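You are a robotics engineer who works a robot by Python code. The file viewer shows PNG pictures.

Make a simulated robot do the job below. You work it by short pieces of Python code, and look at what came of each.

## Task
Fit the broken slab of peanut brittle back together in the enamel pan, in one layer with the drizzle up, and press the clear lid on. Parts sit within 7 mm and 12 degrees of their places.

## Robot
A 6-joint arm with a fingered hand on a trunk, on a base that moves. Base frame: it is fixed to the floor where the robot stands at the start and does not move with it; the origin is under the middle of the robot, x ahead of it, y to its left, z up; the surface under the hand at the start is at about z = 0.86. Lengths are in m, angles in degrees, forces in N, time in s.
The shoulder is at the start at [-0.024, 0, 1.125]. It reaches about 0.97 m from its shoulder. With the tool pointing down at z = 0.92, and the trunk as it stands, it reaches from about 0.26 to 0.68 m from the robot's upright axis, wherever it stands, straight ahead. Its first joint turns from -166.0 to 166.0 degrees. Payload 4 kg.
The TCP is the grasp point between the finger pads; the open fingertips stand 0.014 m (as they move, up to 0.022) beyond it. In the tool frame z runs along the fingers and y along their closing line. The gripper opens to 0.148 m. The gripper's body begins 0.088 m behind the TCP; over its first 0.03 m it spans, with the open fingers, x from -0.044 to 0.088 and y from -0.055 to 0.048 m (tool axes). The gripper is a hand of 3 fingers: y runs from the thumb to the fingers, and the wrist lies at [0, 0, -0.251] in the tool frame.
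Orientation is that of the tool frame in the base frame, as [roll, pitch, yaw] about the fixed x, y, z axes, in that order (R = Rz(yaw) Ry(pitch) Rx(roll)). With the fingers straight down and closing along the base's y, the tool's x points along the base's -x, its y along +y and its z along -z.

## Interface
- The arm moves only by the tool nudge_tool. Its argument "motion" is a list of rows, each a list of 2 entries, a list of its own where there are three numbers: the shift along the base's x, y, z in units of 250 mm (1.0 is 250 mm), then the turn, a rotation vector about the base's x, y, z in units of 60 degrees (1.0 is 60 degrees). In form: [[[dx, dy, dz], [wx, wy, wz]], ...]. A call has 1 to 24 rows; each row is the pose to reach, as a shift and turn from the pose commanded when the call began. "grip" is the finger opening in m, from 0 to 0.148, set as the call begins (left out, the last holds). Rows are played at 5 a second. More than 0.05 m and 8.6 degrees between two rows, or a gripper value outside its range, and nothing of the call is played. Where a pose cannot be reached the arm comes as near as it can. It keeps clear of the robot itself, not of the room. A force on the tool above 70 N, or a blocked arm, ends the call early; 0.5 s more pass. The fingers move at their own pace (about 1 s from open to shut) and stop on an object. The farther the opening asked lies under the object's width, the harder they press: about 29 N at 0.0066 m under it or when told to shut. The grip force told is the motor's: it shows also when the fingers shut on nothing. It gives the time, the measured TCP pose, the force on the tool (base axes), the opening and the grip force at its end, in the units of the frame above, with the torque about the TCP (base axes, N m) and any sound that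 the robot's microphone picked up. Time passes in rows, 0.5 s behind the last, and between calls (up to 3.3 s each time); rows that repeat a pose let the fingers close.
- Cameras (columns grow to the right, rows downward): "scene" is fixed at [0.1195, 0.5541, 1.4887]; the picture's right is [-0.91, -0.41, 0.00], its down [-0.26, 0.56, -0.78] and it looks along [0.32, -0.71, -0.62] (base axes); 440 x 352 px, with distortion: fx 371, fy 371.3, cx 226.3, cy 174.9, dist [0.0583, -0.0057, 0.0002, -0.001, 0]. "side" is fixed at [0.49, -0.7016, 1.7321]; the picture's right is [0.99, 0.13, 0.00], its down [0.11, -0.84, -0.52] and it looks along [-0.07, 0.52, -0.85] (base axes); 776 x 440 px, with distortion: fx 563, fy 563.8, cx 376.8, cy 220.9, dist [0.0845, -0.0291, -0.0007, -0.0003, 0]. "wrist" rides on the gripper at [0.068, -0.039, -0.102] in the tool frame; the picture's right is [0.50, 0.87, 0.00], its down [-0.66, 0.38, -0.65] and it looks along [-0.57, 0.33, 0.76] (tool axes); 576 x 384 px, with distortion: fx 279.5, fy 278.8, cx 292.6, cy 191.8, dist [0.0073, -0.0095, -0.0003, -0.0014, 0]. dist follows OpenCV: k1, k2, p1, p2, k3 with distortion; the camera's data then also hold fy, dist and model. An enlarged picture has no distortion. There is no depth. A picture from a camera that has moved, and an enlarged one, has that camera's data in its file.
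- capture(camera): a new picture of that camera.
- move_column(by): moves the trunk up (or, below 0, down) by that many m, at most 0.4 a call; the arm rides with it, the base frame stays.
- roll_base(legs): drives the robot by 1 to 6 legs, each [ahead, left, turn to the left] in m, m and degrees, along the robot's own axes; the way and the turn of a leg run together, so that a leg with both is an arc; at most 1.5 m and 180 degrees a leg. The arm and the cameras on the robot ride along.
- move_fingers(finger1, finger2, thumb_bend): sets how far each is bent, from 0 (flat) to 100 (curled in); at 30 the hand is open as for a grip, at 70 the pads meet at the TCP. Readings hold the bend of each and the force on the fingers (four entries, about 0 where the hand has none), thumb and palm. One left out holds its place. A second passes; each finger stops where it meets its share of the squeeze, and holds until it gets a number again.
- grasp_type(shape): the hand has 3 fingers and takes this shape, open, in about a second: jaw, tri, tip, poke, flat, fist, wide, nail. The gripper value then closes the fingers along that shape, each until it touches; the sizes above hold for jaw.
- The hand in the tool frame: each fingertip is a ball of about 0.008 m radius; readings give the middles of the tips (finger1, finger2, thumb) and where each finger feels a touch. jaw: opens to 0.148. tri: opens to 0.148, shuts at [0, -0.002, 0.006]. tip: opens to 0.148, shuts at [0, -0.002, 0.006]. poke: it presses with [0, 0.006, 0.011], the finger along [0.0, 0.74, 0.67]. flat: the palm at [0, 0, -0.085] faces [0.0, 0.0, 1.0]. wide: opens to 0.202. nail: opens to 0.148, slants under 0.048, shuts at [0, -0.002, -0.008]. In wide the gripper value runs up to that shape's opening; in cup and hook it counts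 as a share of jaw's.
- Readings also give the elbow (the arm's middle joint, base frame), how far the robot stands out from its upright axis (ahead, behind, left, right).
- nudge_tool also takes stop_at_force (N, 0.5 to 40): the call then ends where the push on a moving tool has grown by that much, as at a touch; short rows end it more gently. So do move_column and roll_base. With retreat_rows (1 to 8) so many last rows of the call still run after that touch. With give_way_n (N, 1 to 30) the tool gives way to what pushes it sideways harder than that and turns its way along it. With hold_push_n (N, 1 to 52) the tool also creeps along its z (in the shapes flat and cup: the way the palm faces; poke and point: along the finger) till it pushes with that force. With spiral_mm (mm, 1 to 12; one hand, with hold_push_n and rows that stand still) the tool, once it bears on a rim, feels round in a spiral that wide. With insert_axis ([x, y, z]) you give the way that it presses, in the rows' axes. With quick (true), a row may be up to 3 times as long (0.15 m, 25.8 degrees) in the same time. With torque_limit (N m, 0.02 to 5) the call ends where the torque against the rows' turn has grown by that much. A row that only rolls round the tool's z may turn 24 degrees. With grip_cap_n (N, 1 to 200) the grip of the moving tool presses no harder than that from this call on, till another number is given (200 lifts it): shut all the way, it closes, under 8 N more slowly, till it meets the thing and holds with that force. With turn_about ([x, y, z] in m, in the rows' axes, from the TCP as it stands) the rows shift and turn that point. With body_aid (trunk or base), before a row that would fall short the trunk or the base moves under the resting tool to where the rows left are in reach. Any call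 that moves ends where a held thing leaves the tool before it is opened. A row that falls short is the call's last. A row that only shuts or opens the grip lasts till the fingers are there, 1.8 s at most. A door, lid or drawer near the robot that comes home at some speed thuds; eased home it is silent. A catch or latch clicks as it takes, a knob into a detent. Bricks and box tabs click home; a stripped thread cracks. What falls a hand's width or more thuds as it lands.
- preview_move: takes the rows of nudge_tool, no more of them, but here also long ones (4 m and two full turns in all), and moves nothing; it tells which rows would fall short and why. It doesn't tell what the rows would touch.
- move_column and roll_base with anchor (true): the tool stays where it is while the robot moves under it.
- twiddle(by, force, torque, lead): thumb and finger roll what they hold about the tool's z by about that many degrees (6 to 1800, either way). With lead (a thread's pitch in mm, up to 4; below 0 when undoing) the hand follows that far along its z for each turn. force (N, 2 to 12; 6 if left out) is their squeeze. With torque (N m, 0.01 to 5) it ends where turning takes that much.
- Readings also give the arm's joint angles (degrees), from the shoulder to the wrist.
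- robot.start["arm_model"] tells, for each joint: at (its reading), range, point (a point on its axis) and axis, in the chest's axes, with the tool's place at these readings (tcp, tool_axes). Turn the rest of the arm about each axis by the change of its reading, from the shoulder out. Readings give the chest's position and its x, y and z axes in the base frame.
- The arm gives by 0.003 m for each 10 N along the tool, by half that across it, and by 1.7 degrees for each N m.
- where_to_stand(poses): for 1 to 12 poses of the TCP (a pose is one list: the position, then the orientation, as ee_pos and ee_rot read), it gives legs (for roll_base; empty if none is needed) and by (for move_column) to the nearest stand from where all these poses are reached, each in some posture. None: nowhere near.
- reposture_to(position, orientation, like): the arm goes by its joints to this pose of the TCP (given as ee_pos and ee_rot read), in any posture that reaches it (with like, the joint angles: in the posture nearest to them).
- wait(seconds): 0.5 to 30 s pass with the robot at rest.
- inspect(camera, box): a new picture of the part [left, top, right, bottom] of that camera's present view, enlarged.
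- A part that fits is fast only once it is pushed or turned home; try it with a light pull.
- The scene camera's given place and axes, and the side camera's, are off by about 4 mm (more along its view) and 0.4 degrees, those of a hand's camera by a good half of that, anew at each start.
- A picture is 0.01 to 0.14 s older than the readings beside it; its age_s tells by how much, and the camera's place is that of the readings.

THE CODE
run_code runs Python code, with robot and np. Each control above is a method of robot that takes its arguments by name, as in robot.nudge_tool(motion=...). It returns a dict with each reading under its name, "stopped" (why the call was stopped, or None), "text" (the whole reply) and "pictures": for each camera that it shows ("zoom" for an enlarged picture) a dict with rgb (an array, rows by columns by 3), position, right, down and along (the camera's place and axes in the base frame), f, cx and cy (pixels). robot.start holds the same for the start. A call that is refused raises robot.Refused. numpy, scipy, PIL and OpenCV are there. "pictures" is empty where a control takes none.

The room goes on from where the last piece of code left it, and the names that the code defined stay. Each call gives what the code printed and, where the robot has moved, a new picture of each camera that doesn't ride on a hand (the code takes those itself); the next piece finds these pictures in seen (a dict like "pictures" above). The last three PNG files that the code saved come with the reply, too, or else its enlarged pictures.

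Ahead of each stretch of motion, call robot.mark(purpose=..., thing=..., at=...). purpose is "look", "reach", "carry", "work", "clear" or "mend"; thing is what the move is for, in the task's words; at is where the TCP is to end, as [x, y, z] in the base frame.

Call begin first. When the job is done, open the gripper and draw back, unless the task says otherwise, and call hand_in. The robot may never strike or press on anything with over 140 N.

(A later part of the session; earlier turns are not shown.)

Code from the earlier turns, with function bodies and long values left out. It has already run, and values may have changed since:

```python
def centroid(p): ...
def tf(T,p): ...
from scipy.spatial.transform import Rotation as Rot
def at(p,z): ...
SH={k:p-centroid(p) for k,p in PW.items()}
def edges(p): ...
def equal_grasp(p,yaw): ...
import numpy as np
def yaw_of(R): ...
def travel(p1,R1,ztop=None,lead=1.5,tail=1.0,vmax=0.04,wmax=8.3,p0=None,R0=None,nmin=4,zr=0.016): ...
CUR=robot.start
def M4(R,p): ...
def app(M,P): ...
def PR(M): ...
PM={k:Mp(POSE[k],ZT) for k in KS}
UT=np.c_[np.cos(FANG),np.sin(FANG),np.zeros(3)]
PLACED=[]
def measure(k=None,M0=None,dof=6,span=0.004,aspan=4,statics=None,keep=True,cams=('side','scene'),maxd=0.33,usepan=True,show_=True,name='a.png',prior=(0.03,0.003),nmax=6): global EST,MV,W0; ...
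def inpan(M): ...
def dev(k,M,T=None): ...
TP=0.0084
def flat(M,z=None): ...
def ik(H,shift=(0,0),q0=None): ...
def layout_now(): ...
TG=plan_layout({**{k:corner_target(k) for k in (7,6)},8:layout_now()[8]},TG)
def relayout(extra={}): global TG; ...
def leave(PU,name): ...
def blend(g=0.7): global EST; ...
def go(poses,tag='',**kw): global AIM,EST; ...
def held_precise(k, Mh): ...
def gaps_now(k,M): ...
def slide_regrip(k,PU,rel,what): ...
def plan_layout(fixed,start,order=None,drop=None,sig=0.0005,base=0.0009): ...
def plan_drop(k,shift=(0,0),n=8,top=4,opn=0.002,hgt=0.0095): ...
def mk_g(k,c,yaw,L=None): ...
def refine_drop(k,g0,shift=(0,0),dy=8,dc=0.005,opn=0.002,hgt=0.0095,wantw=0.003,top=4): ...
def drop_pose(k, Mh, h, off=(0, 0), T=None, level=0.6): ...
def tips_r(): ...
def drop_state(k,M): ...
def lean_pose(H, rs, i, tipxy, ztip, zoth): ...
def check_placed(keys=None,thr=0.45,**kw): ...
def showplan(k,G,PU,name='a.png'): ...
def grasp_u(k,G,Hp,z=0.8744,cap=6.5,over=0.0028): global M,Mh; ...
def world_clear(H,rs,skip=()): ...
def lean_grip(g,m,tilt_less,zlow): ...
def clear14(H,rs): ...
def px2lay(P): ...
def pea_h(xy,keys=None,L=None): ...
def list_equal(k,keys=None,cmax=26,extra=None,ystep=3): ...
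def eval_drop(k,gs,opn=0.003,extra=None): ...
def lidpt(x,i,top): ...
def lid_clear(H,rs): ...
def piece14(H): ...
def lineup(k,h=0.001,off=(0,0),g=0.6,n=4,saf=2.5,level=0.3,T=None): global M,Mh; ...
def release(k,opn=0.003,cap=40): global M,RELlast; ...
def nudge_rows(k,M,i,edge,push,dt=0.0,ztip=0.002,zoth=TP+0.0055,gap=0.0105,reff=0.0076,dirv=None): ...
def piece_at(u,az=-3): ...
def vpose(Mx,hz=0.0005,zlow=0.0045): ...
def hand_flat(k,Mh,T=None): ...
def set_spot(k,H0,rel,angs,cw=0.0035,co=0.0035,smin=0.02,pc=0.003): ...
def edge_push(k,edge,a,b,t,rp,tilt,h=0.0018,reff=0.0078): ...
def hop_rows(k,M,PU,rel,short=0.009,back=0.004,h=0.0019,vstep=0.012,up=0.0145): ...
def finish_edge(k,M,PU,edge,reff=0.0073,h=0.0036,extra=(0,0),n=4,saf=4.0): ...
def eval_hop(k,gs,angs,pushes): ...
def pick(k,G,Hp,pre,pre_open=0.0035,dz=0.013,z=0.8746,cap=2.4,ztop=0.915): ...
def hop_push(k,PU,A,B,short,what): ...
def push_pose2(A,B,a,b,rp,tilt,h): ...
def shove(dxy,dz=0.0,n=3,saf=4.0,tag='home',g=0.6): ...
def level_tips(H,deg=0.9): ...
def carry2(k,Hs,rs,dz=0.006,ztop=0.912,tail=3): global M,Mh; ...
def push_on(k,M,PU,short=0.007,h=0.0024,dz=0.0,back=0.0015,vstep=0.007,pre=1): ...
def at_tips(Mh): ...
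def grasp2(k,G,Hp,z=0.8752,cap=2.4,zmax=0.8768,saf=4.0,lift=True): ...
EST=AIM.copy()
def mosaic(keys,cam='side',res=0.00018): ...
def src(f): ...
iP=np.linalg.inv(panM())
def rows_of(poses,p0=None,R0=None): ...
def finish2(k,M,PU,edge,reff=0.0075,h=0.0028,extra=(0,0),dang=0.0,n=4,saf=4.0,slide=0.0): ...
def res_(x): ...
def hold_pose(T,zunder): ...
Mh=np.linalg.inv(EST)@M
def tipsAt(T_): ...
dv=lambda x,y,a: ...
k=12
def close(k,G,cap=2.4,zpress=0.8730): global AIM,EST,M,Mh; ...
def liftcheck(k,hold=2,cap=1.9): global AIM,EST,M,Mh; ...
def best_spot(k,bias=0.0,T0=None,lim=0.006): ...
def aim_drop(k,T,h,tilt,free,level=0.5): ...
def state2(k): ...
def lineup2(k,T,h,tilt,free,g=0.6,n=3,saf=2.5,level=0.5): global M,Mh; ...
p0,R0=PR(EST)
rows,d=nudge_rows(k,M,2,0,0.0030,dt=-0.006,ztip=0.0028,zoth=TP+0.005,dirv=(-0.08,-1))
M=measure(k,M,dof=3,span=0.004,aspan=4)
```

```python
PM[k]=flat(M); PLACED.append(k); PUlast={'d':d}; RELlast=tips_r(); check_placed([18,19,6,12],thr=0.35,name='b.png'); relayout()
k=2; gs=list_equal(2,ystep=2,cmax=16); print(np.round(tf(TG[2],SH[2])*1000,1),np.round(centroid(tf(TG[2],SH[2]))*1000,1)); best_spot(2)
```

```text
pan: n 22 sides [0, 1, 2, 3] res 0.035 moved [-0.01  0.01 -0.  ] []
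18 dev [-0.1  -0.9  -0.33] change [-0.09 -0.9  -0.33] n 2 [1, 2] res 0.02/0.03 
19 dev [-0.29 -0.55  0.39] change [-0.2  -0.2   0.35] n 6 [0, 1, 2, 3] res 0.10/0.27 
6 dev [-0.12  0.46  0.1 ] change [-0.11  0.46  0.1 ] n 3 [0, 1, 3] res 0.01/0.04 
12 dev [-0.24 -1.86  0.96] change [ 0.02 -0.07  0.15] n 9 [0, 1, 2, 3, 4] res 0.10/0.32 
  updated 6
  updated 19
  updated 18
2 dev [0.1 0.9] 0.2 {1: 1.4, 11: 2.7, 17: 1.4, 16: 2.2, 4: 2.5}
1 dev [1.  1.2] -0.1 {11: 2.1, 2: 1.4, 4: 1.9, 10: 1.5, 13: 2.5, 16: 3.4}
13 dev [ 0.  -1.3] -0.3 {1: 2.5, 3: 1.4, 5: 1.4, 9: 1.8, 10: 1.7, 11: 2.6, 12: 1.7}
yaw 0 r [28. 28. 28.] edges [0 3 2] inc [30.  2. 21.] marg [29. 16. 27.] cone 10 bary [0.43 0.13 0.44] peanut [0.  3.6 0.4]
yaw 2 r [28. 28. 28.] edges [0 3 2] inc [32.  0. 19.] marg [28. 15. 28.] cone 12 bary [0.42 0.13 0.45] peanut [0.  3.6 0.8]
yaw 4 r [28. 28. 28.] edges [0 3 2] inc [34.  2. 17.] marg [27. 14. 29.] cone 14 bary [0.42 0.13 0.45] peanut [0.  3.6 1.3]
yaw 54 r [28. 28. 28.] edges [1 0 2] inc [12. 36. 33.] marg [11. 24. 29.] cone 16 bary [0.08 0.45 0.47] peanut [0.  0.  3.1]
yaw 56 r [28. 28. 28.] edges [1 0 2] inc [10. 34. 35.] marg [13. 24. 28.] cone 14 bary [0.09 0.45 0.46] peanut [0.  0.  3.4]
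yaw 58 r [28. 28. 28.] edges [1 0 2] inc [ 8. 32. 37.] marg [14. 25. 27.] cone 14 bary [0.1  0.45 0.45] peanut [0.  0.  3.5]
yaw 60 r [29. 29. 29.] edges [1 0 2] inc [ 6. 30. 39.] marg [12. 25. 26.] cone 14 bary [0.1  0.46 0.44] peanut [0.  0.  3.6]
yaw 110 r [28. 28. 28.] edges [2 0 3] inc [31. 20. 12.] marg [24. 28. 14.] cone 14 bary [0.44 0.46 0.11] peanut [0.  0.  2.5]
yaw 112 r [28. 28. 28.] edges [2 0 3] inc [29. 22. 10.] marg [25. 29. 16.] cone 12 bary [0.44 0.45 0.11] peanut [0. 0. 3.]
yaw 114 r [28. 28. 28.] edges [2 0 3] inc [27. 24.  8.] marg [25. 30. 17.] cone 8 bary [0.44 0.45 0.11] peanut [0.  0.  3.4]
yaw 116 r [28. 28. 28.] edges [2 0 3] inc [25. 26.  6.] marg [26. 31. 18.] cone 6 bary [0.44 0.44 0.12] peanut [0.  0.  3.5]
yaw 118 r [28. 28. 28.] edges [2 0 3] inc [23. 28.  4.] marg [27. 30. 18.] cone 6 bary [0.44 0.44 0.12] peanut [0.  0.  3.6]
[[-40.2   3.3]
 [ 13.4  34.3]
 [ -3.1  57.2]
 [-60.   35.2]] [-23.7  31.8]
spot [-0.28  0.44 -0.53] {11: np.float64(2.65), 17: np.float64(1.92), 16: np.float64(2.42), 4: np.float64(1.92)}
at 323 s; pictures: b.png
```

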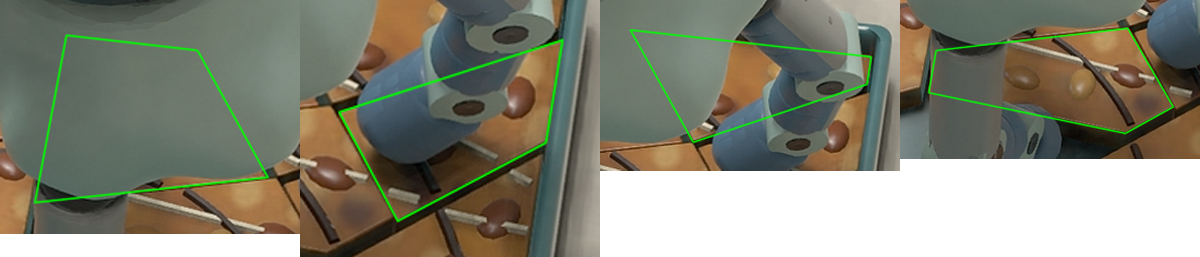

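```python
G=[g for g in gs if g['yaw']==116][0]; o=eval_drop(2,[G]); G=o[1][1]; Hp=o[1][3]['Hp']; iend=int(np.where(G['j']==3)[0][0]); print(G['j'],iend)
Hp=Hp@M4(Rot.identity(),UT[iend]*0.0011)
pre=leave(PUlast,'piece of brittle (12)')
ok=pick(k,G,Hp,pre,z=0.8752,cap=2.4); print(ok)
```

```text
0 56 116 [2 0 3] cone 6 {'turn': [37.0, 190.0], 'j7': [17, 168], 'tc': 54.2, 'wall': np.float64(19.8)} 
1 46 236 [3 2 0] cone 6 {'turn': [83.0, 190.0], 'j7': [-103, 48], 'tc': 49.8, 'wall': np.float64(15.3)} 
2 13 356 [0 3 2] cone 6 {'turn': [157.0, 170.0], 'j7': [137, -72], 'tc': 49.8, 'wall': np.float64(15.3)} 
[3 2 0] 0
clear [17 20 27 33]
leave t 323.8 pos [0.3931, -0.0579, 0.9175] rot [169.7, 0.1, 162.0] F [-0.5, 0.3, -0.2] w 0.043 gf 0.1 bend [59.0, 59.0, 58.0] r [27.8 28.5 30.2] z [5.1 6.6 6.2] ff [0.0, 0.0, 0.0, 0.1, 0.1, 0.1] j7 -67.5 
14 clear [35 32 25 23 23 20 21 30 47 67 86 93 87 85]
over t 327.0 pos [0.3769, 0.1275, 0.8894] rot [180.0, 0.1, -114.8] F [-0.2, -0.8, 0.0] w 0.0467 gf 0.1 bend [58.0, 58.0, 57.0] r [30.9 31.9 32.5] z [5.3 6.  6.3] ff [0.0, 0.0, 0.0, 0.2, 0.0, 0.0] j7 -102.7 
hand [378.56 129.31 889.04] yaw -114.72 tilt [ 0.16 -0.14] | -aim [-0.18  0.51  0.71] [ 0.16 -0.14 -0.08] | -read [0.7 0.8 0.3] | st [2, 1] n 9+[0, 0] res 0.02/0.06 sd [0.1  0.13 0.18]
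pan: n 30 sides [0, 1, 2, 3] res 0.046 moved [ 0.02 -0.   -0.02] []
8 dev [0.18 0.29 0.01] change [ 0.2   0.27 -0.01] n 6 [0, 1, 2, 3] res 0.11/0.22 
7 dev [ 0.33  0.18 -0.01] change [ 0.27  0.16 -0.03] n 6 [0, 1, 2, 3] res 0.06/0.35 
6 dev [ 0.02 -0.52  0.08] change [-0.04 -0.5   0.06] n 3 [0, 2, 3] res 0.02/0.06 
5 dev [0.06 0.03 0.02] change [0.02 0.01 0.  ] n 7 [0, 1, 2, 3] res 0.10/0.28 
3 dev [ 0.02 -0.11  0.03] change [ 0.01 -0.13  0.01] n 6 [0, 1, 2, 3] res 0.03/0.22 
9 dev [0.14 0.2  0.24] change [0.15 0.18 0.22] n 7 [0, 1, 2, 3] res 0.12/0.28 
15 dev [-0.13  0.35 -0.11] change [-0.11  0.35 -0.13] n 7 [0, 1, 2, 3] res 0.08/0.40 
11 dev [ 0.01  0.07 -0.14] change [ 0.01  0.07 -0.16] n 9 [0, 1, 2, 3] res 0.15/0.40 
14 dev [-0.35  0.23 -0.31] change [-0.33  0.26 -0.33] n 6 [0, 1, 2, 3] res 0.09/0.44 
17 dev [-0.01  0.01  0.05] change [-0.01  0.03  0.03] n 7 [0, 1, 2, 3] res 0.07/0.27 
16 dev [0.03 0.16 0.07] change [0.01 0.19 0.05] n 7 [0, 2, 3] res 0.12/0.26 
4 dev [0.16 0.1  0.17] change [0.13 0.13 0.15] n 6 [1, 2, 3] res 0.08/0.15 
19 dev [-0.02 -0.15  0.15] change [-0.07 -0.12  0.13] n 3 [1, 2, 3] res 0.12/0.23 
18 dev [0.26 0.37 0.09] change [0.2  0.38 0.07] n 6 [0, 1, 2, 3] res 0.14/0.33 
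12 dev [ 0.08 -0.17 -0.13] change [ 0.04 -0.16 -0.15] n 10 [0, 1, 2, 3, 4] res 0.09/0.32 
down t 328.3 pos [0.3772, 0.1264, 0.8748] rot [179.7, -0.2, -114.8] F [0.3, -0.1, 1.9] w 0.0468 gf 0.1 bend [58.0, 58.0, 57.0] r [30.9 31.9 30.1] z [5.3 6.  6.4] ff [0.1, 0.5, 0.1, 0.1, 0.5, 0.1] j7 -103.0 
hand [379.1  128.74 875.23] yaw -114.73 tilt [-0.08  0.36] | -aim [ 0.37 -0.06  0.03] [ 0.18 -0.01 -0.09] | -read [1.1 0.9 0.8] | st [2, 1] n 9+[0, 0] res 0.02/0.15 sd [0.08 0.16 0.21]
touch [None, [-0.0282, 0.0112, 0.0153], [-0.0023, -0.034, 0.0153]]
close t 329.6 pos [0.3782, 0.1279, 0.8751] rot [179.8, -0.1, -114.8] F [0.2, -1.0, 5.9] w 0.0384 gf 2.6 bend [61.0, 60.0, 59.0] r [24.4 26.7 26.5] z [4.8 6.8 6.1] ff [1.3, 4.8, 0.1, 0.0, 4.7, 0.0] j7 -102.7 
hand [377.47 128.17 875.39] yaw -114.78 tilt [-0.01  0.32] | -aim [-1.63 -0.58  2.39] [ 0.07 -0.04 -0.05] | -read [-0.5 -0.6  0.9] | st [1] n 0+[3, 9] res 0.02/0.14 sd [0.19 0.34 0.51]
 piece 2: ztop 869.19 tilt [-0.38 -0.14] sd [0.38 0.29 0.22 0.11 0.09 0.11]
in hand [-10.57  -5.79   6.15] [ 179.63    0.46 -114.49] tips (array([7.38, 6.54, 6.9 ]), array([ 1.43, -0.43, -0.19]))
shift [-0.08  0.41  0.06] -0.3 [[0.0161, 0.0101, 0.0047], [-0.0212, 0.0093, 0.0111], [-0.0021, -0.0254, 0.0123]]
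lift t 330.7 pos [0.3777, 0.1279, 0.8825] rot [179.7, -0.2, -114.8] F [-1.1, 0.5, -0.3] w 0.0386 gf 2.0 bend [60.0, 60.0, 59.0] r [25.7 26.  26.5] z [6.4 5.4 6.1] ff [0.7, 1.1, 0.0, 0.0, 1.1, 0.0] j7 -103.1 
hand [377.82 128.38 882.04] yaw -114.73 tilt [-0.05  0.19] | -aim [-1.28 -0.37 -0.46] [ 0.03 -0.17  0.01] | -read [ 0.  -0.1 -0.2] | st [1] n 1+[3, 9] res 0.06/0.14 sd [0.19 0.32 0.49]
 piece 2: ztop 876.61 tilt [ 0.36 -0.61] sd [0.43 0.33 0.25 0.11 0.1  0.12]
in hand [-10.26  -5.61   5.39] [-179.58    0.8  -114.3 ] tips (array([8.23, 5.84, 6.92]), array([-0.42,  0.02, -0.78]))
top at tips [5.87 5.46 5.38] slip [-0.36 -0.85 -0.6 ] [[0.016, 0.0101, 0.0056], [-0.02, 0.0081, 0.0048], [-0.0036, -0.0193, 0.0059]]
True
at 331 s; pictures: scene, side, b.png, a.png
```

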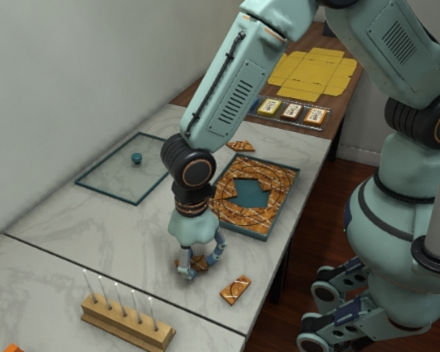

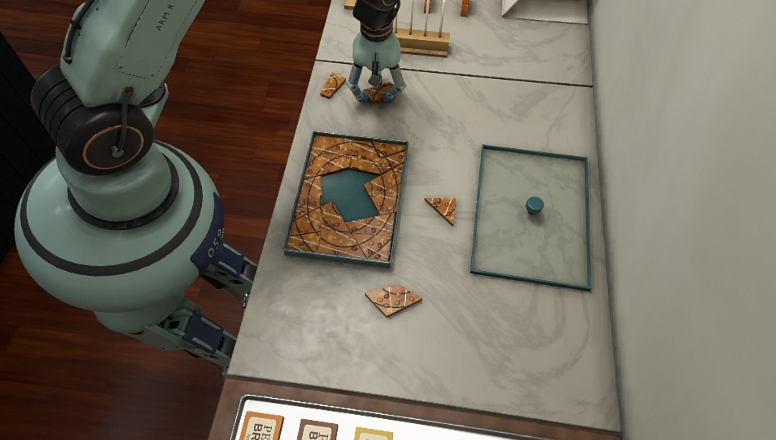

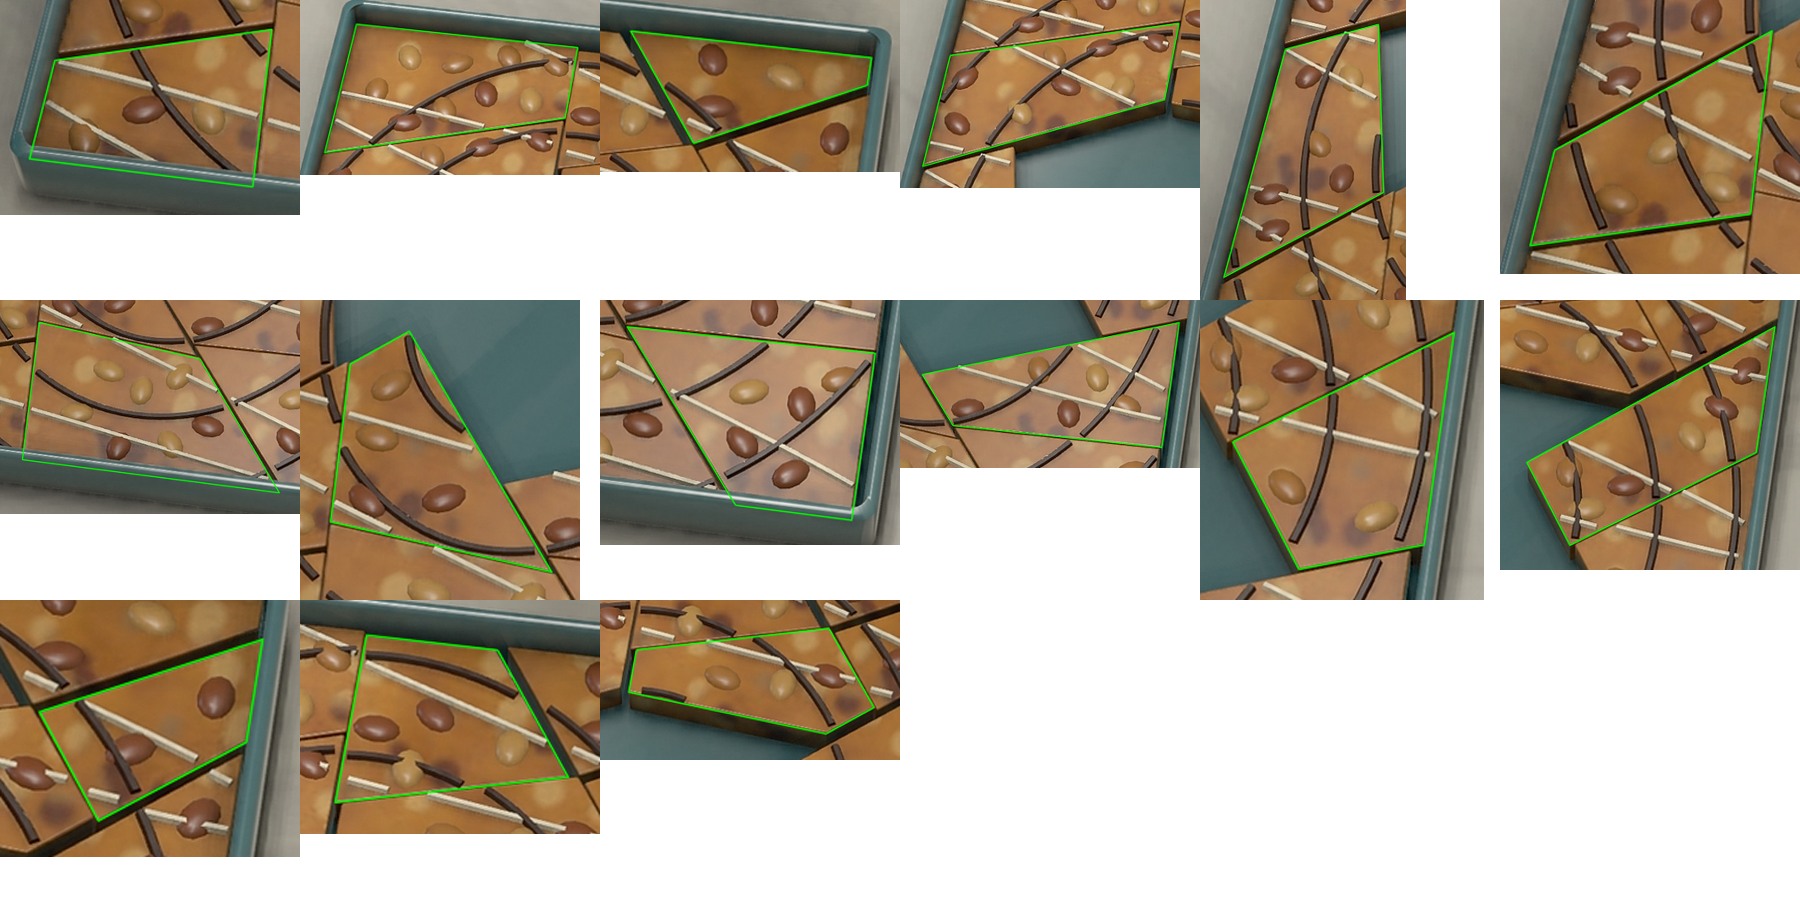

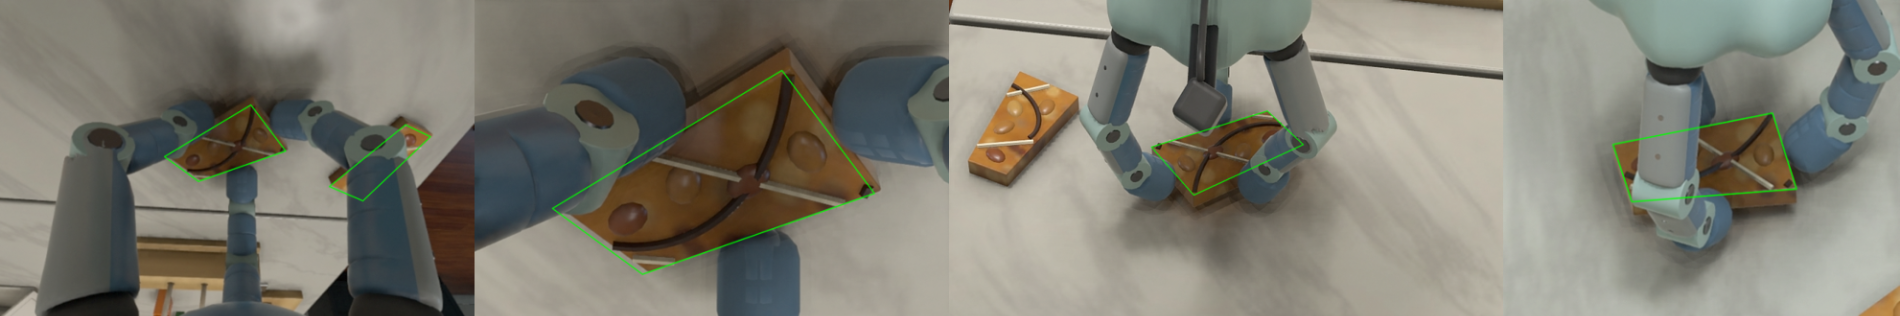

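```python
T2=best_spot(2,bias=0.3); Hs=drop_pose(k,Mh,0.003,T=T2); p1,R1=PR(Hs); p0,R0=PR(EST)
path=travel(p1+[0,0,0.003],R1,ztop=0.907,lead=1.0,tail=2.5,p0=p0,R0=R0,zr=0.011,wmax=12,vmax=0.045)
print(len(path),[round(yaw_of(R)) for p_,R in path]); tx=robot.preview_move(motion=rows_of(path,p0,R0))['text']; print(tx[:200])
if tx.startswith('every'):
    okc=carry2(k,Hs,tips_r(),dz=0.003,ztop=0.907,tail=2.5); print(okc)
    if okc: state2(k)
```

```text
spot [-0.25  0.42 -0.55] {11: np.float64(2.68), 17: np.float64(1.92), 16: np.float64(2.4), 4: np.float64(1.92)}
21 [-115, -119, -130, -141, -153, -165, -177, 171, 159, 148, 136, 124, 112, 100, 88, 77, 65, 57, 56, 56, 56]
every row is in reach
fingertips at the last pose, as now bent (base frame): [[0.419, -0.144, 0.888], [0.394, -0.182, 0.888], [0.374, -0.14, 0.887]]
21 clear [87 88 78 57 37 20 10 10 10 10 10 17 30 36 36 34 31 29 28 22 19]
carry t 335.4 pos [0.3943, -0.1555, 0.8936] rot [179.6, -0.4, 55.9] F [-0.8, 0.2, 0.3] w 0.0377 gf 2.0 bend [60.0, 60.0, 60.0] r [26.1 26.6 26.5] z [5.7 5.2 6.1] ff [0.4, 1.4, 0.0, 0.1, 1.5, 0.1] j7 47.2 
hand [ 395.08 -152.93  893.8 ] yaw 55.97 tilt [ 0.17 -0.59] | -aim [-1.65  1.09  0.9 ] [ 0.   -0.08  0.09] | -read [ 0.4  0.9 -0.1] | st [17, 16, 11, 14, 15, 9] n 22+[5, 7] res 0.04/0.20 sd [0.07 0.1  0.12]
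 piece 2: ztop 888.03 tilt [-0.45 -0.47] sd [0.36 0.27 0.19 0.09 0.09 0.11]
in hand [-8.44 -5.5   5.66] [-1.7937e+02  4.0000e-02 -1.1576e+02] tips (array([6.94, 7.51, 6.25]), array([ 0.2 ,  0.23, -0.27]))
[ 0.96 -3.06  1.59] ({11: np.float64(3.54), 16: np.float64(0.85), 4: np.float64(0.49)}, {})
True
dev [ 0.96 -3.06  1.59] under [6.5 6.4 6.7 7. ] tips [7.1 6.7 6.6] gaps at underside {11: 3.63, 17: 4.08, 16: 0.77, 4: 0.39} at_tips [5.85 5.5  5.8 ] [[0.0158, 0.0097, 0.0052], [-0.0191, 0.0068, 0.0058], [-0.0037, -0.0217, 0.0057]]
at 335 s; pictures: scene, side, a.png
```

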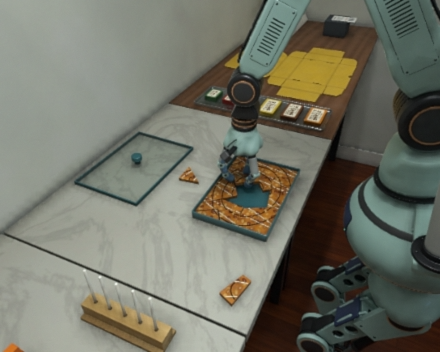

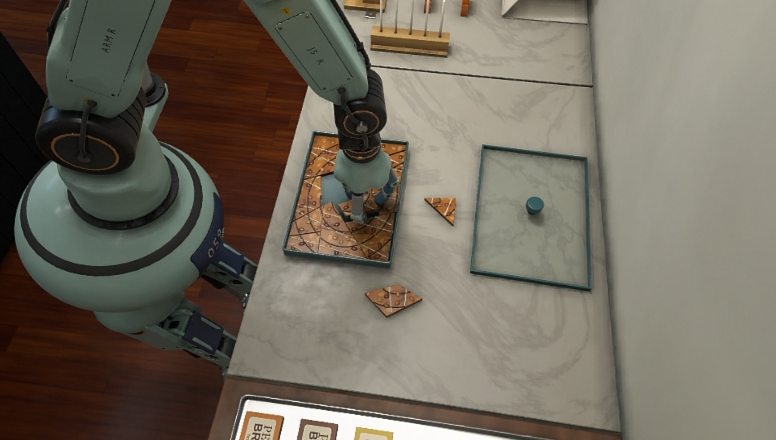

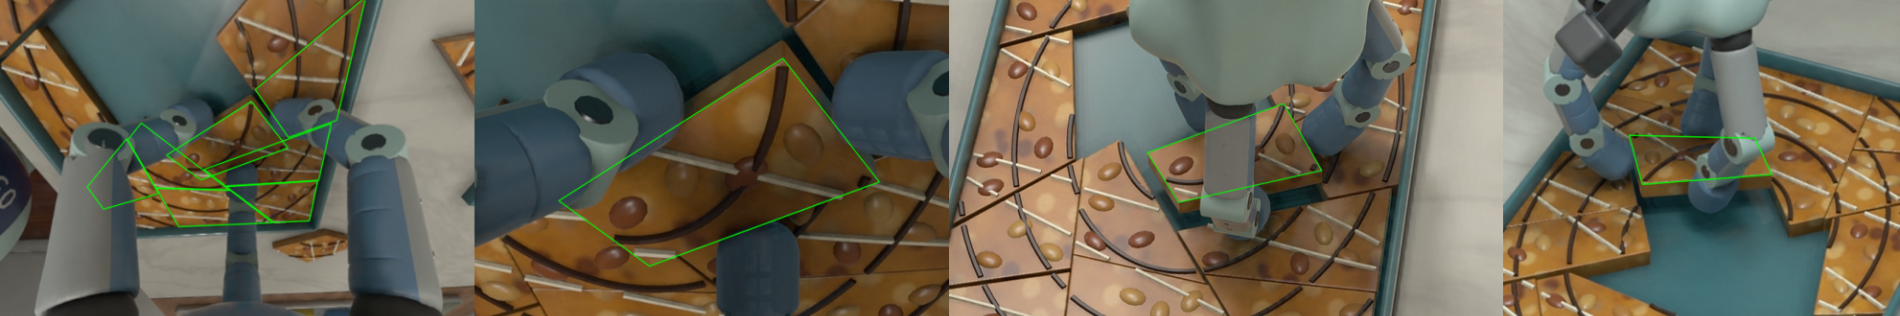

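```python
lineup2(2,T2,0.0028,2.5,[2],n=4)
```

```text
aim under [1.8 0.8 2.1 3.4]
line up t 336.4 pos [0.3952, -0.1578, 0.8884] rot [177.7, -0.6, 54.2] F [-0.3, 0.3, -0.9] w 0.0377 gf 1.3 bend [60.0, 60.0, 60.0] r [26.1 26.6 26.5] z [5.7 5.2 6.1] ff [0.4, 1.3, 0.0, 0.1, 1.5, 0.0] j7 53.4 
hand [ 395.44 -155.33  889.05] yaw 54.17 tilt [-0.79 -2.14] | -aim [ 0.1   0.04 -0.32] [ 0.35 -0.03 -0.23] | -read [0.8 0.1 0.2] | st [17, 16, 11, 14, 15, 9] n 23+[5, 7] res 0.04/0.20 sd [0.07 0.1  0.11]
 piece 2: ztop 882.94 tilt [-1.22 -2.07] sd [0.38 0.27 0.21 0.09 0.09 0.11]
in hand [-8.48 -5.42  5.81] [-1.7957e+02 -1.0000e-02 -1.1575e+02] tips (array([6.94, 7.43, 6.34]), array([ 0.26,  0.45, -0.16]))
dev [ 0.5  -0.78 -0.23] under [1.6 0.3 1.3 2.9] tips [2.8 2.3 1. ] gaps at underside {11: 2.96, 17: 1.92, 16: 2.11, 4: 1.99} at_tips [5.93 5.7  5.92] [[0.0164, 0.0103, 0.0051], [-0.0186, 0.0075, 0.0057], [-0.003, -0.0208, 0.0059]]
at 336 s; pictures: scene, side, a.png
```

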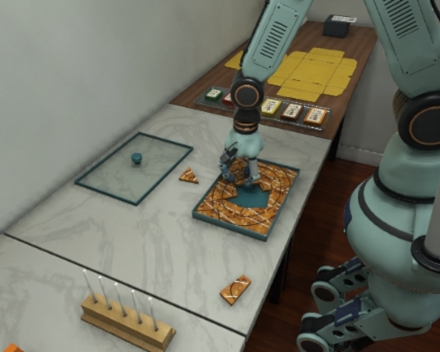

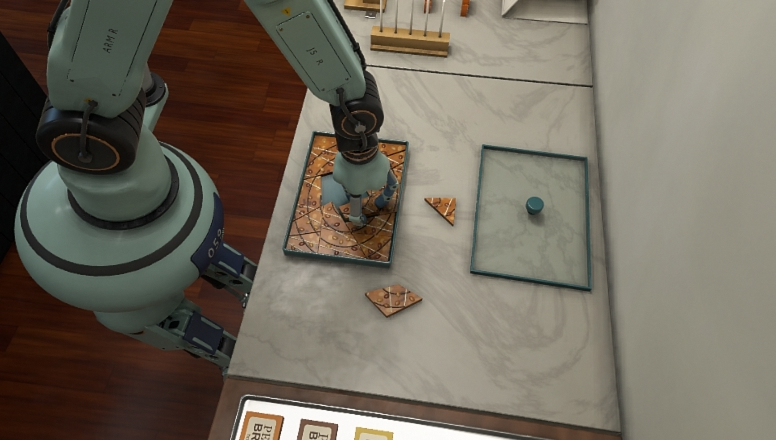

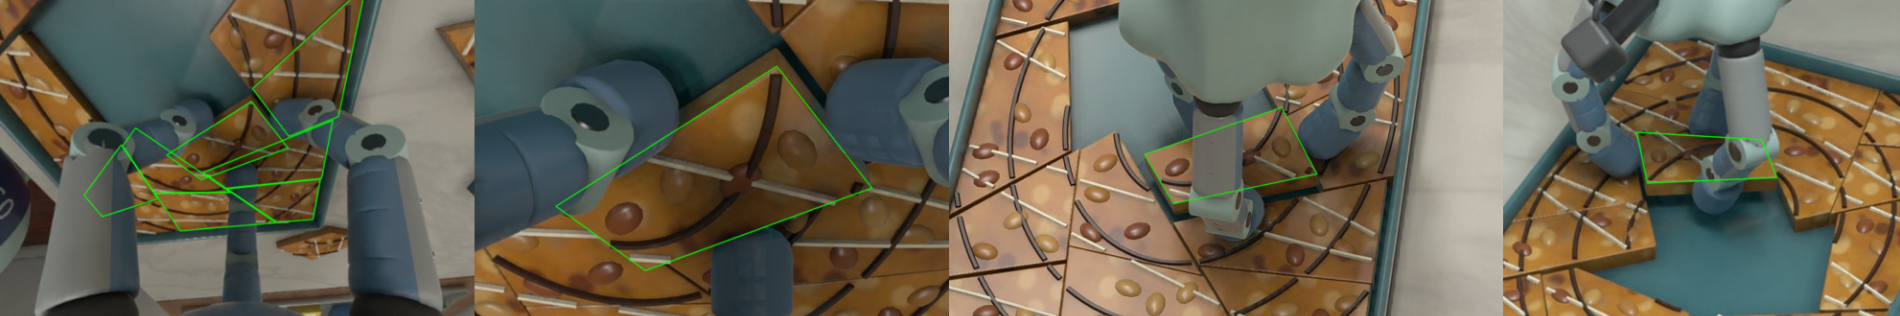

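```python
release(k,0.004); zt=(app(iP@M,at(SH[k],0))[:,2]-TP)*1000; print(np.round(zt,1))
if np.abs(zt).max()<1:
    M=flat(M); p=tf(inpan(M),SH[k]); e,n,Ln=edges(p); print('centroid t',round((centroid(p)-p[0])@e[0]*1000,1))
    g17=gaps_now(k,M)[0].get(17,3); rows,d=nudge_rows(k,M,2,0,(g17-0.1)/1000,dt=0.0,ztip=0.0028,zoth=TP+0.005)
    for p_,R in rows:
        q=ik(M4(R,p_)); print(np.round(p_,4),np.round(q[0] if isinstance(q,tuple) else q))
```

```text
release t 337.4 pos [0.3951, -0.1577, 0.8885] rot [177.7, -0.6, 54.2] F [-0.7, 0.1, 0.5] w 0.0443 gf 0.1 bend [58.0, 58.0, 58.0] r [30.  30.8 30.6] z [5.9 6.5 5.9] ff [0.0, 0.1, 0.0, 0.0, 0.0, 0.0] j7 53.4 
hand [ 395.37 -155.3   889.19] yaw 54.18 tilt [-0.79 -2.14] | -aim [-0.06  0.04  0.14] [ 0.01 -0.    0.01] | -read [0.8 0.  0.3] | st [17, 16, 11, 14, 15, 9] n 24+[5, 9] res 0.05/0.22 sd [0.07 0.09 0.11]
 piece 2: ztop 873.09 tilt [-0.05 -0.11] sd [0.28 0.2  0.16 0.07 0.07 0.09]
[ 1.14 -0.4  -0.08] moved [0.64 0.38 0.15] ({11: np.float64(2.04), 17: np.float64(2.14), 16: np.float64(3.02), 4: np.float64(1.61)}, {}) None
[0.1 0.  0.1 0.2]
centroid t 28.5
lean 11 at [-12.6  18.2] of 31 62 clear [[17.1, 2.7], [18.8, 3.2], [19.9, 3.3], [20.3, 3.3], [19.0, 3.3], [18.1, 3.3]]
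[ 0.3953 -0.1551  0.8906] [-11.  18. 132.  -7.  21.  54.]
[ 0.3946 -0.1545  0.8898] [-14.  17. 135. -24.  17.  72.]
[ 0.3939 -0.154   0.8886] [-16.  17. 137. -45.  15.  95.]
[ 0.3936 -0.1538  0.8881] [-17.  17. 138. -54.  15. 104.]
[ 0.395  -0.1563  0.8881] [-17.  17. 138. -53.  15. 104.]
[ 0.396  -0.1581  0.8881] [-16.  17. 138. -53.  15. 103.]
at 337 s; pictures: scene, side, a.png
```

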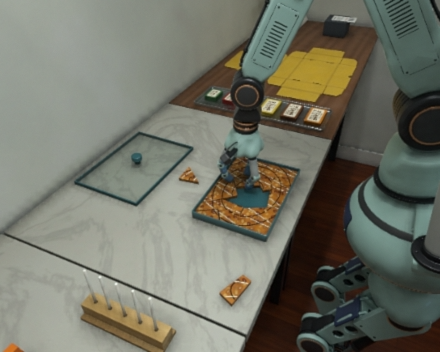

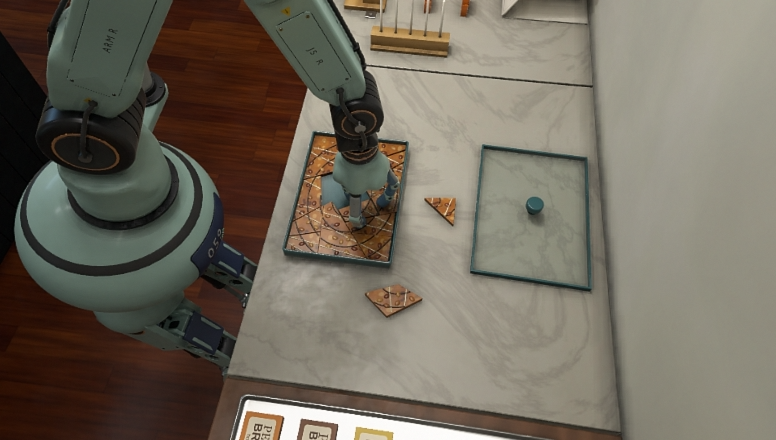

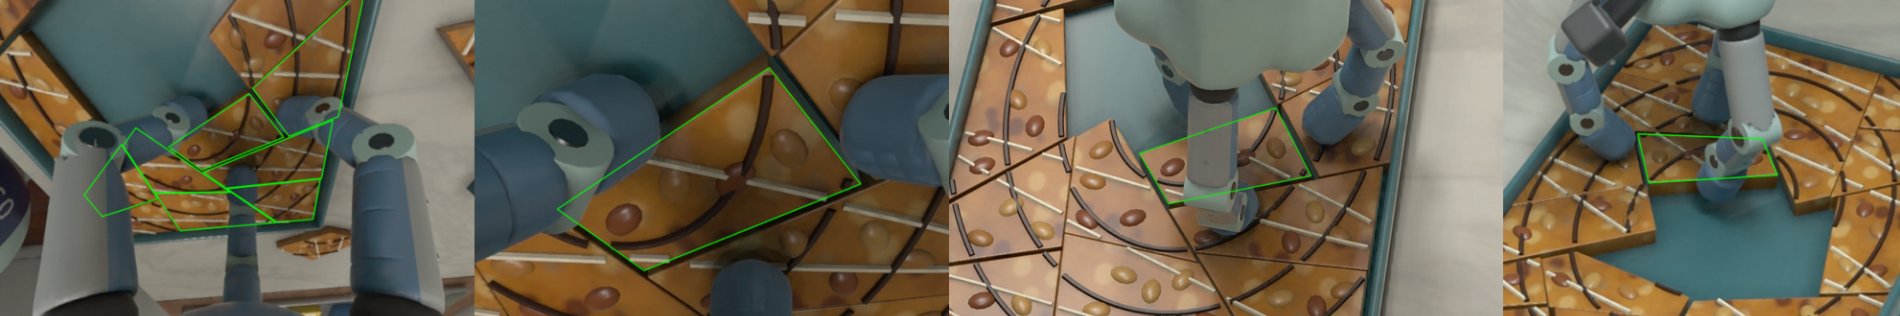

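```python
rows,d=nudge_rows(k,M,2,0,0.0026,dt=-0.002,ztip=0.0030,zoth=TP+0.005)
robot.mark(purpose='work',thing='nudge piece of brittle (2) against its neighbours',at=[float(x) for x in rows[-1][0]])
blend(0.3); r=go(rows,'nudge',stop_at_force=3.5)
M=measure(k,M,dof=3,span=0.004,aspan=4); print(dev(k,M),gaps_now(k,M),CUR.get('touch'))
```

```text
lean 11 at [-14.3  17.2] of 29 62 clear [[16.5, 2.7], [17.4, 3.2], [18.4, 3.3], [18.7, 3.3], [17.3, 3.3], [16.2, 3.3]]
nudge t 338.9 pos [0.3972, -0.1584, 0.8884] rot [167.3, -0.6, 54.2] F [0.6, 0.8, 0.3] w 0.0445 gf 0.1 bend [58.0, 58.0, 58.0] r [30.  30.8 30.6] z [5.9 6.5 5.9] ff [0.0, 0.1, 0.0, 0.0, 0.1, 0.0] j7 100.5 
hand [ 397.6  -157.24  887.47] yaw 54.25 tilt [ -6.9  -10.56] | -aim [-0.5   0.4  -0.75] [0.01 0.22 0.01] | -read [ 0.   0.2 -0.8] | st [17, 16, 11, 14, 15, 9] n 21+[5, 7] res 0.04/0.21 sd [0.07 0.11 0.11]
 piece 2: ztop 873.00 tilt [0. 0.] sd [0.19 0.07 0.08]
[-0.01  1.18  0.14] ({11: np.float64(2.05), 17: np.float64(0.37), 16: np.float64(2.79), 4: np.float64(3.43)}, {}) None
at 339 s; pictures: scene, side, a.png
```

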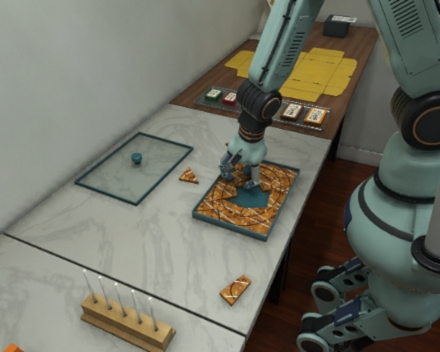

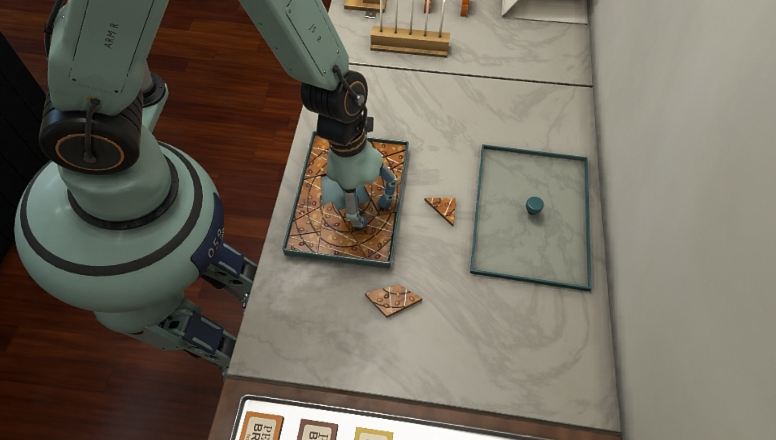

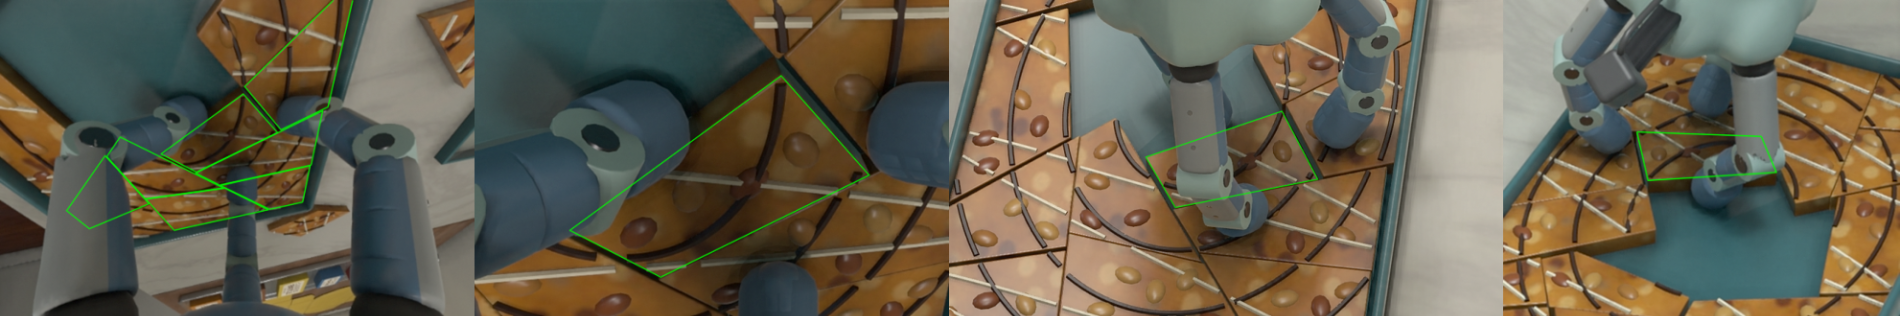

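```python
PM[k]=flat(M); PLACED.append(k); PUlast={'d':d}; RELlast=tips_r(); relayout()
k=1; gs=list_equal(1,ystep=2,cmax=14); print(np.round(tf(TG[1],SH[1])*1000,1),np.round(centroid(tf(TG[1],SH[1]))*1000,1)); best_spot(1)
G=[g for g in gs if g['yaw']==4][0]; o=eval_drop(1,[G])
```

```text
1 dev [0.7 1.8] 0.0 {11: 2.0, 2: 1.8, 4: 1.9, 10: 1.8, 13: 3.2, 16: 3.4}
13 dev [-0.  -1.3] -0.2 {1: 3.2, 3: 1.4, 5: 1.4, 9: 1.8, 10: 2.0, 11: 2.5, 12: 1.6}
10 dev [-0.7 -0.2] -0.2 {1: 1.8, 4: 2.5, 12: 1.8, 13: 2.0}
yaw 0 r [26. 26. 26.] edges [3 2 1] inc [18.  2. 30.] marg [29. 14. 31.] cone 11 bary [0.49 0.02 0.49] peanut [0.  3.3 3.5]
yaw 2 r [26. 26. 26.] edges [3 2 1] inc [20.  0. 28.] marg [30. 15. 30.] cone 8 bary [0.49 0.02 0.49] peanut [0.  3.  3.4]
yaw 4 r [26. 26. 26.] edges [3 2 1] inc [22.  2. 26.] marg [30. 17. 29.] cone 5 bary [0.49 0.02 0.49] peanut [0.  2.6 3.3]
yaw 6 r [26. 26. 26.] edges [3 2 1] inc [24.  4. 24.] marg [31. 17. 28.] cone 4 bary [0.5  0.02 0.49] peanut [0.  2.8 3.1]
yaw 8 r [26. 26. 26.] edges [3 2 1] inc [26.  6. 22.] marg [32. 16. 27.] cone 8 bary [0.5  0.01 0.49] peanut [0.  3.2 2.9]
yaw 10 r [26. 26. 26.] edges [3 2 1] inc [28.  8. 20.] marg [32. 14. 27.] cone 10 bary [0.5  0.01 0.48] peanut [0.  3.4 2.6]
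yaw 12 r [26. 26. 26.] edges [3 2 1] inc [30. 10. 18.] marg [32. 13. 26.] cone 14 bary [0.51 0.01 0.48] peanut [0.  3.5 2.2]
yaw 118 r [26. 26. 26.] edges [1 3 2] inc [32. 16.  4.] marg [30. 28. 13.] cone 14 bary [0.49 0.48 0.03] peanut [3.5 0.  3.5]
[[ 27.6  16.8]
 [ 15.   33.9]
 [-38.9   3.1]
 [-20.6 -26.5]] [-6.2  5.3]
spot [-0.1   3.41 -4.97] {11: np.float64(2.2), 16: np.float64(5.16), 4: np.float64(2.21), 2: np.float64(7.72)}
0 8 4 [3 2 1] cone 5 {'turn': [165.0, 36.0], 'j7': [-63, -74], 'tc': 101.6, 'wall': np.float64(31.9)} 
1 544 124 [1 3 2] cone 5 {'turn': [75.0, 36.0], 'j7': [177, 166], 'tc': 102.6, 'wall': np.float64(38.8)} 
2 3 244 [2 1 3] cone 5 {'turn': [45.0, 36.0], 'j7': [57, 46], 'tc': 102.6, 'wall': np.float64(31.9)}
at 339 s; pictures: none, as the robot has not moved
```

```python
L=layout_now(); g=equal_grasp(tf(L[1],SH[1]),np.radians(5)); g=mk_g(1,g['c'],5,L); g['cone']=4; o=eval_drop(1,[g])
G=o[2][1]; Hp=o[2][3]['Hp']; iend=int(np.where(G['j']==2)[0][0]); print(G['j'],iend,np.round(app(Hp,UT*G['r'][:,None]),3))
Hp=Hp@M4(Rot.identity(),UT[iend]*0.0008)
pre=leave(PUlast,'piece of brittle (2)')
ok=pick(k,G,Hp,pre,z=0.8752,cap=2.4); print(ok)
```

```text
0 9 5 [3 2 1] cone 4 {'turn': [166.0, 36.0], 'j7': [-64, -75], 'tc': 102.3, 'wall': np.float64(32.4)} 
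1 541 125 [1 3 2] cone 4 {'turn': [74.0, 36.0], 'j7': [176, 165], 'tc': 103.3, 'wall': np.float64(39.2)} 
2 3 245 [2 1 3] cone 4 {'turn': [46.0, 36.0], 'j7': [56, 45], 'tc': 103.3, 'wall': np.float64(32.4)} 
[2 1 3] 0 [[0.296 0.183 0.875]
 [0.304 0.139 0.875]
 [0.262 0.154 0.875]]
clear [17 20 26 33]
leave t 340.2 pos [0.3958, -0.1545, 0.9204] rot [170.7, -0.5, 54.2] F [-0.3, -0.2, -0.4] w 0.0445 gf 0.1 bend [58.0, 58.0, 58.0] r [30.  30.8 30.6] z [5.9 6.5 5.9] ff [0.0, 0.0, 0.1, 0.0, 0.0, 0.0] j7 74.6 
13 clear [ 37  40  47  42  23  21  25  35  63  91 110 110 108]
over t 343.3 pos [0.2851, 0.1582, 0.8902] rot [179.8, 0.0, 100.1] F [0.3, 0.1, -0.3] w 0.0414 gf 0.1 bend [59.0, 59.0, 59.0] r [28.4 28.2 29.5] z [6.8 6.3 6.3] ff [0.1, 0.0, 0.0, 0.1, 0.0, 0.1] j7 56.3 
hand [286.75 159.62 889.59] yaw 100.22 tilt [ 0.29 -0.22] | -aim [-1.06 -0.14  1.26] [ 0.29 -0.22 -0.  ] | -read [0.8 0.1 0.3] | st [1, 7, 18, 6, 5] n 11+[0, 0] res 0.03/0.26 sd [0.16 0.36 0.48]
pan: n 23 sides [0, 1, 2, 3] res 0.031 moved [ 0.03 -0.02  0.02] []
8 dev [ 0.29  0.25 -0.06] change [ 0.23  0.28 -0.04] n 6 [0, 1, 2, 3] res 0.11/0.22 
7 dev [ 0.21  0.1  -0.01] change [0.21 0.13 0.01] n 4 [0, 1, 2, 3] res 0.10/0.27 
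6 dev [-0.03 -0.48 -0.04] change [-0.03 -0.48 -0.02] n 4 [0, 2, 3] res 0.04/0.15 
5 dev [ 0.08 -0.06  0.02] change [ 0.06 -0.03  0.04] n 6 [0, 1, 2, 3] res 0.05/0.27 
3 dev [ 0.04 -0.14 -0.02] change [ 0.  -0.1  0. ] n 6 [0, 1, 2, 3] res 0.04/0.22 
9 dev [0.22 0.15 0.18] change [0.17 0.19 0.2 ] n 7 [0, 1, 2, 3] res 0.12/0.25 
15 dev [-0.06  0.22 -0.08] change [-0.12  0.24 -0.06] n 5 [0, 1, 2, 3] res 0.06/0.12 
11 dev [-0.04 -0.02 -0.01] change [-0.09  0.    0.01] n 7 [0, 1, 2, 3] res 0.05/0.42 
14 dev [-0.41  0.12 -0.19] change [-0.47  0.12 -0.17] n 2 [0, 3] res 0.02/0.02 
17 dev [-0.14  0.08  0.12] change [-0.19  0.08  0.14] n 3 [0, 1, 3] res 0.06/0.16 
16 dev [-0.08  0.09  0.03] change [-0.11  0.09  0.05] n 3 [0, 2, 3] res 0.08/0.10 
4 dev [0.13 0.04 0.11] change [0.11 0.04 0.13] n 4 [1, 2, 3] res 0.08/0.15 
19 dev [-0.01 -0.05 -0.05] change [-0.02 -0.05 -0.03] n 5 [0, 1, 2, 3] res 0.09/0.26 
18 dev [0.32 0.4  0.17] change [0.32 0.42 0.19] n 4 [0, 1, 2, 3] res 0.14/0.24 
12 dev [ 0.07 -0.29 -0.11] change [ 0.06 -0.28 -0.09] n 6 [0, 1, 2, 3, 4] res 0.06/0.18 
2 dev [ 0.01 -0.09  0.08] change [-0.03 -0.08  0.1 ] n 4 [0, 1, 2, 3] res 0.08/0.20 
down t 345.0 pos [0.2893, 0.1579, 0.8764] rot [179.8, 0.0, 100.0] F [-0.4, 0.4, -0.1] w 0.0422 gf 0.1 bend [59.0, 58.0, 59.0] r [28.4 29.5 29.5] z [6.8 6.1 6.3] ff [0.1, 0.1, 0.0, 0.1, 0.5, 0.0] j7 56.4 STOP stopped in row 5: the force on the tool changed by as much as was asked; the commanded pose now lies on the row's line, as far along as the tool got
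hand [290.07 157.41 873.14] yaw 100.29 tilt [-0.03 -0.33] | -aim [ 2.25 -2.36 -2.06] [-0.45 -0.18  0.07] | -read [ 1.4 -1.4 -2.7] | st [1, 7, 18, 6, 5, 12] n 13+[0, 0] res 0.06/0.19 sd [0.2  0.21 0.43]
touch [None, None, [-0.0015, -0.0311, 0.0151]]
close t 346.3 pos [0.2892, 0.158, 0.8765] rot [179.8, -0.1, 100.0] F [0.5, 0.0, 1.3] w 0.0314 gf 2.2 bend [62.0, 61.0, 61.0] r [22.7 23.4 24.4] z [5.7 5.8 6.7] ff [2.4, 2.1, 0.1, 0.0, 2.0, 0.0] j7 56.5 
hand [289.76 158.47 874.37] yaw 100.19 tilt [ 0.16 -0.29] | -aim [-0.31  1.07  1.37] [ 0.18  0.05 -0.1 ] | -read [ 0.9 -0.2 -1.7] | st [7, 18, 6, 5, 12] n 7+[5, 12] res 0.04/0.20 sd [0.18 0.32 0.37]
 piece 1: ztop 869.44 tilt [-0.62 -0.11] sd [0.23 0.38 0.16 0.08 0.09 0.1 ]
in hand [-9.53 -6.17  4.89] [ 1.7922e+02 -1.5000e-01  1.0147e+02] tips (array([4.99, 6.36, 6.52]), array([-0.35, -0.96, -1.79]))
shift [ 1.85 -0.3   0.31] -1.3 [[0.0158, 0.0079, 0.0084], [-0.017, 0.0072, 0.0059], [-0.0027, -0.0191, 0.0071]]
lift t 347.5 pos [0.2903, 0.1571, 0.8847] rot [179.8, 0.0, 100.0] F [-0.5, 0.0, -0.2] w 0.0338 gf 1.6 bend [62.0, 61.0, 61.0] r [23.8 25.2 24.4] z [4.6 6.  6.7] ff [1.3, 1.5, 0.1, 0.0, 1.6, 0.0] j7 56.0 
hand [290.06 159.55 884.96] yaw 100.19 tilt [ 0.31 -0.19] | -aim [-0.    2.14  2.46] [ 0.33  0.14 -0.1 ] | -read [0.3 0.5 0.5] | st [7, 18, 6, 5] n 7+[3, 11] res 0.02/0.22 sd [0.2  0.47 0.48]
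 piece 1: ztop 879.17 tilt [ 1.67 -0.97] sd [0.23 0.44 0.17 0.08 0.09 0.1 ]
in hand [-10.78  -5.9    5.71] [-178.63    0.75  101.13] tips (array([7.07, 7.33, 7.28]), array([ 0.14, -0.39, -0.89]))
top at tips [4.93 5.55 5.69] slip [-0.34  0.67  0.74] [[0.0142, 0.0078, 0.0047], [-0.018, 0.0072, 0.0057], [-0.0039, -0.0179, 0.0058]]
True
at 348 s; pictures: scene, side, b.png, a.png
```

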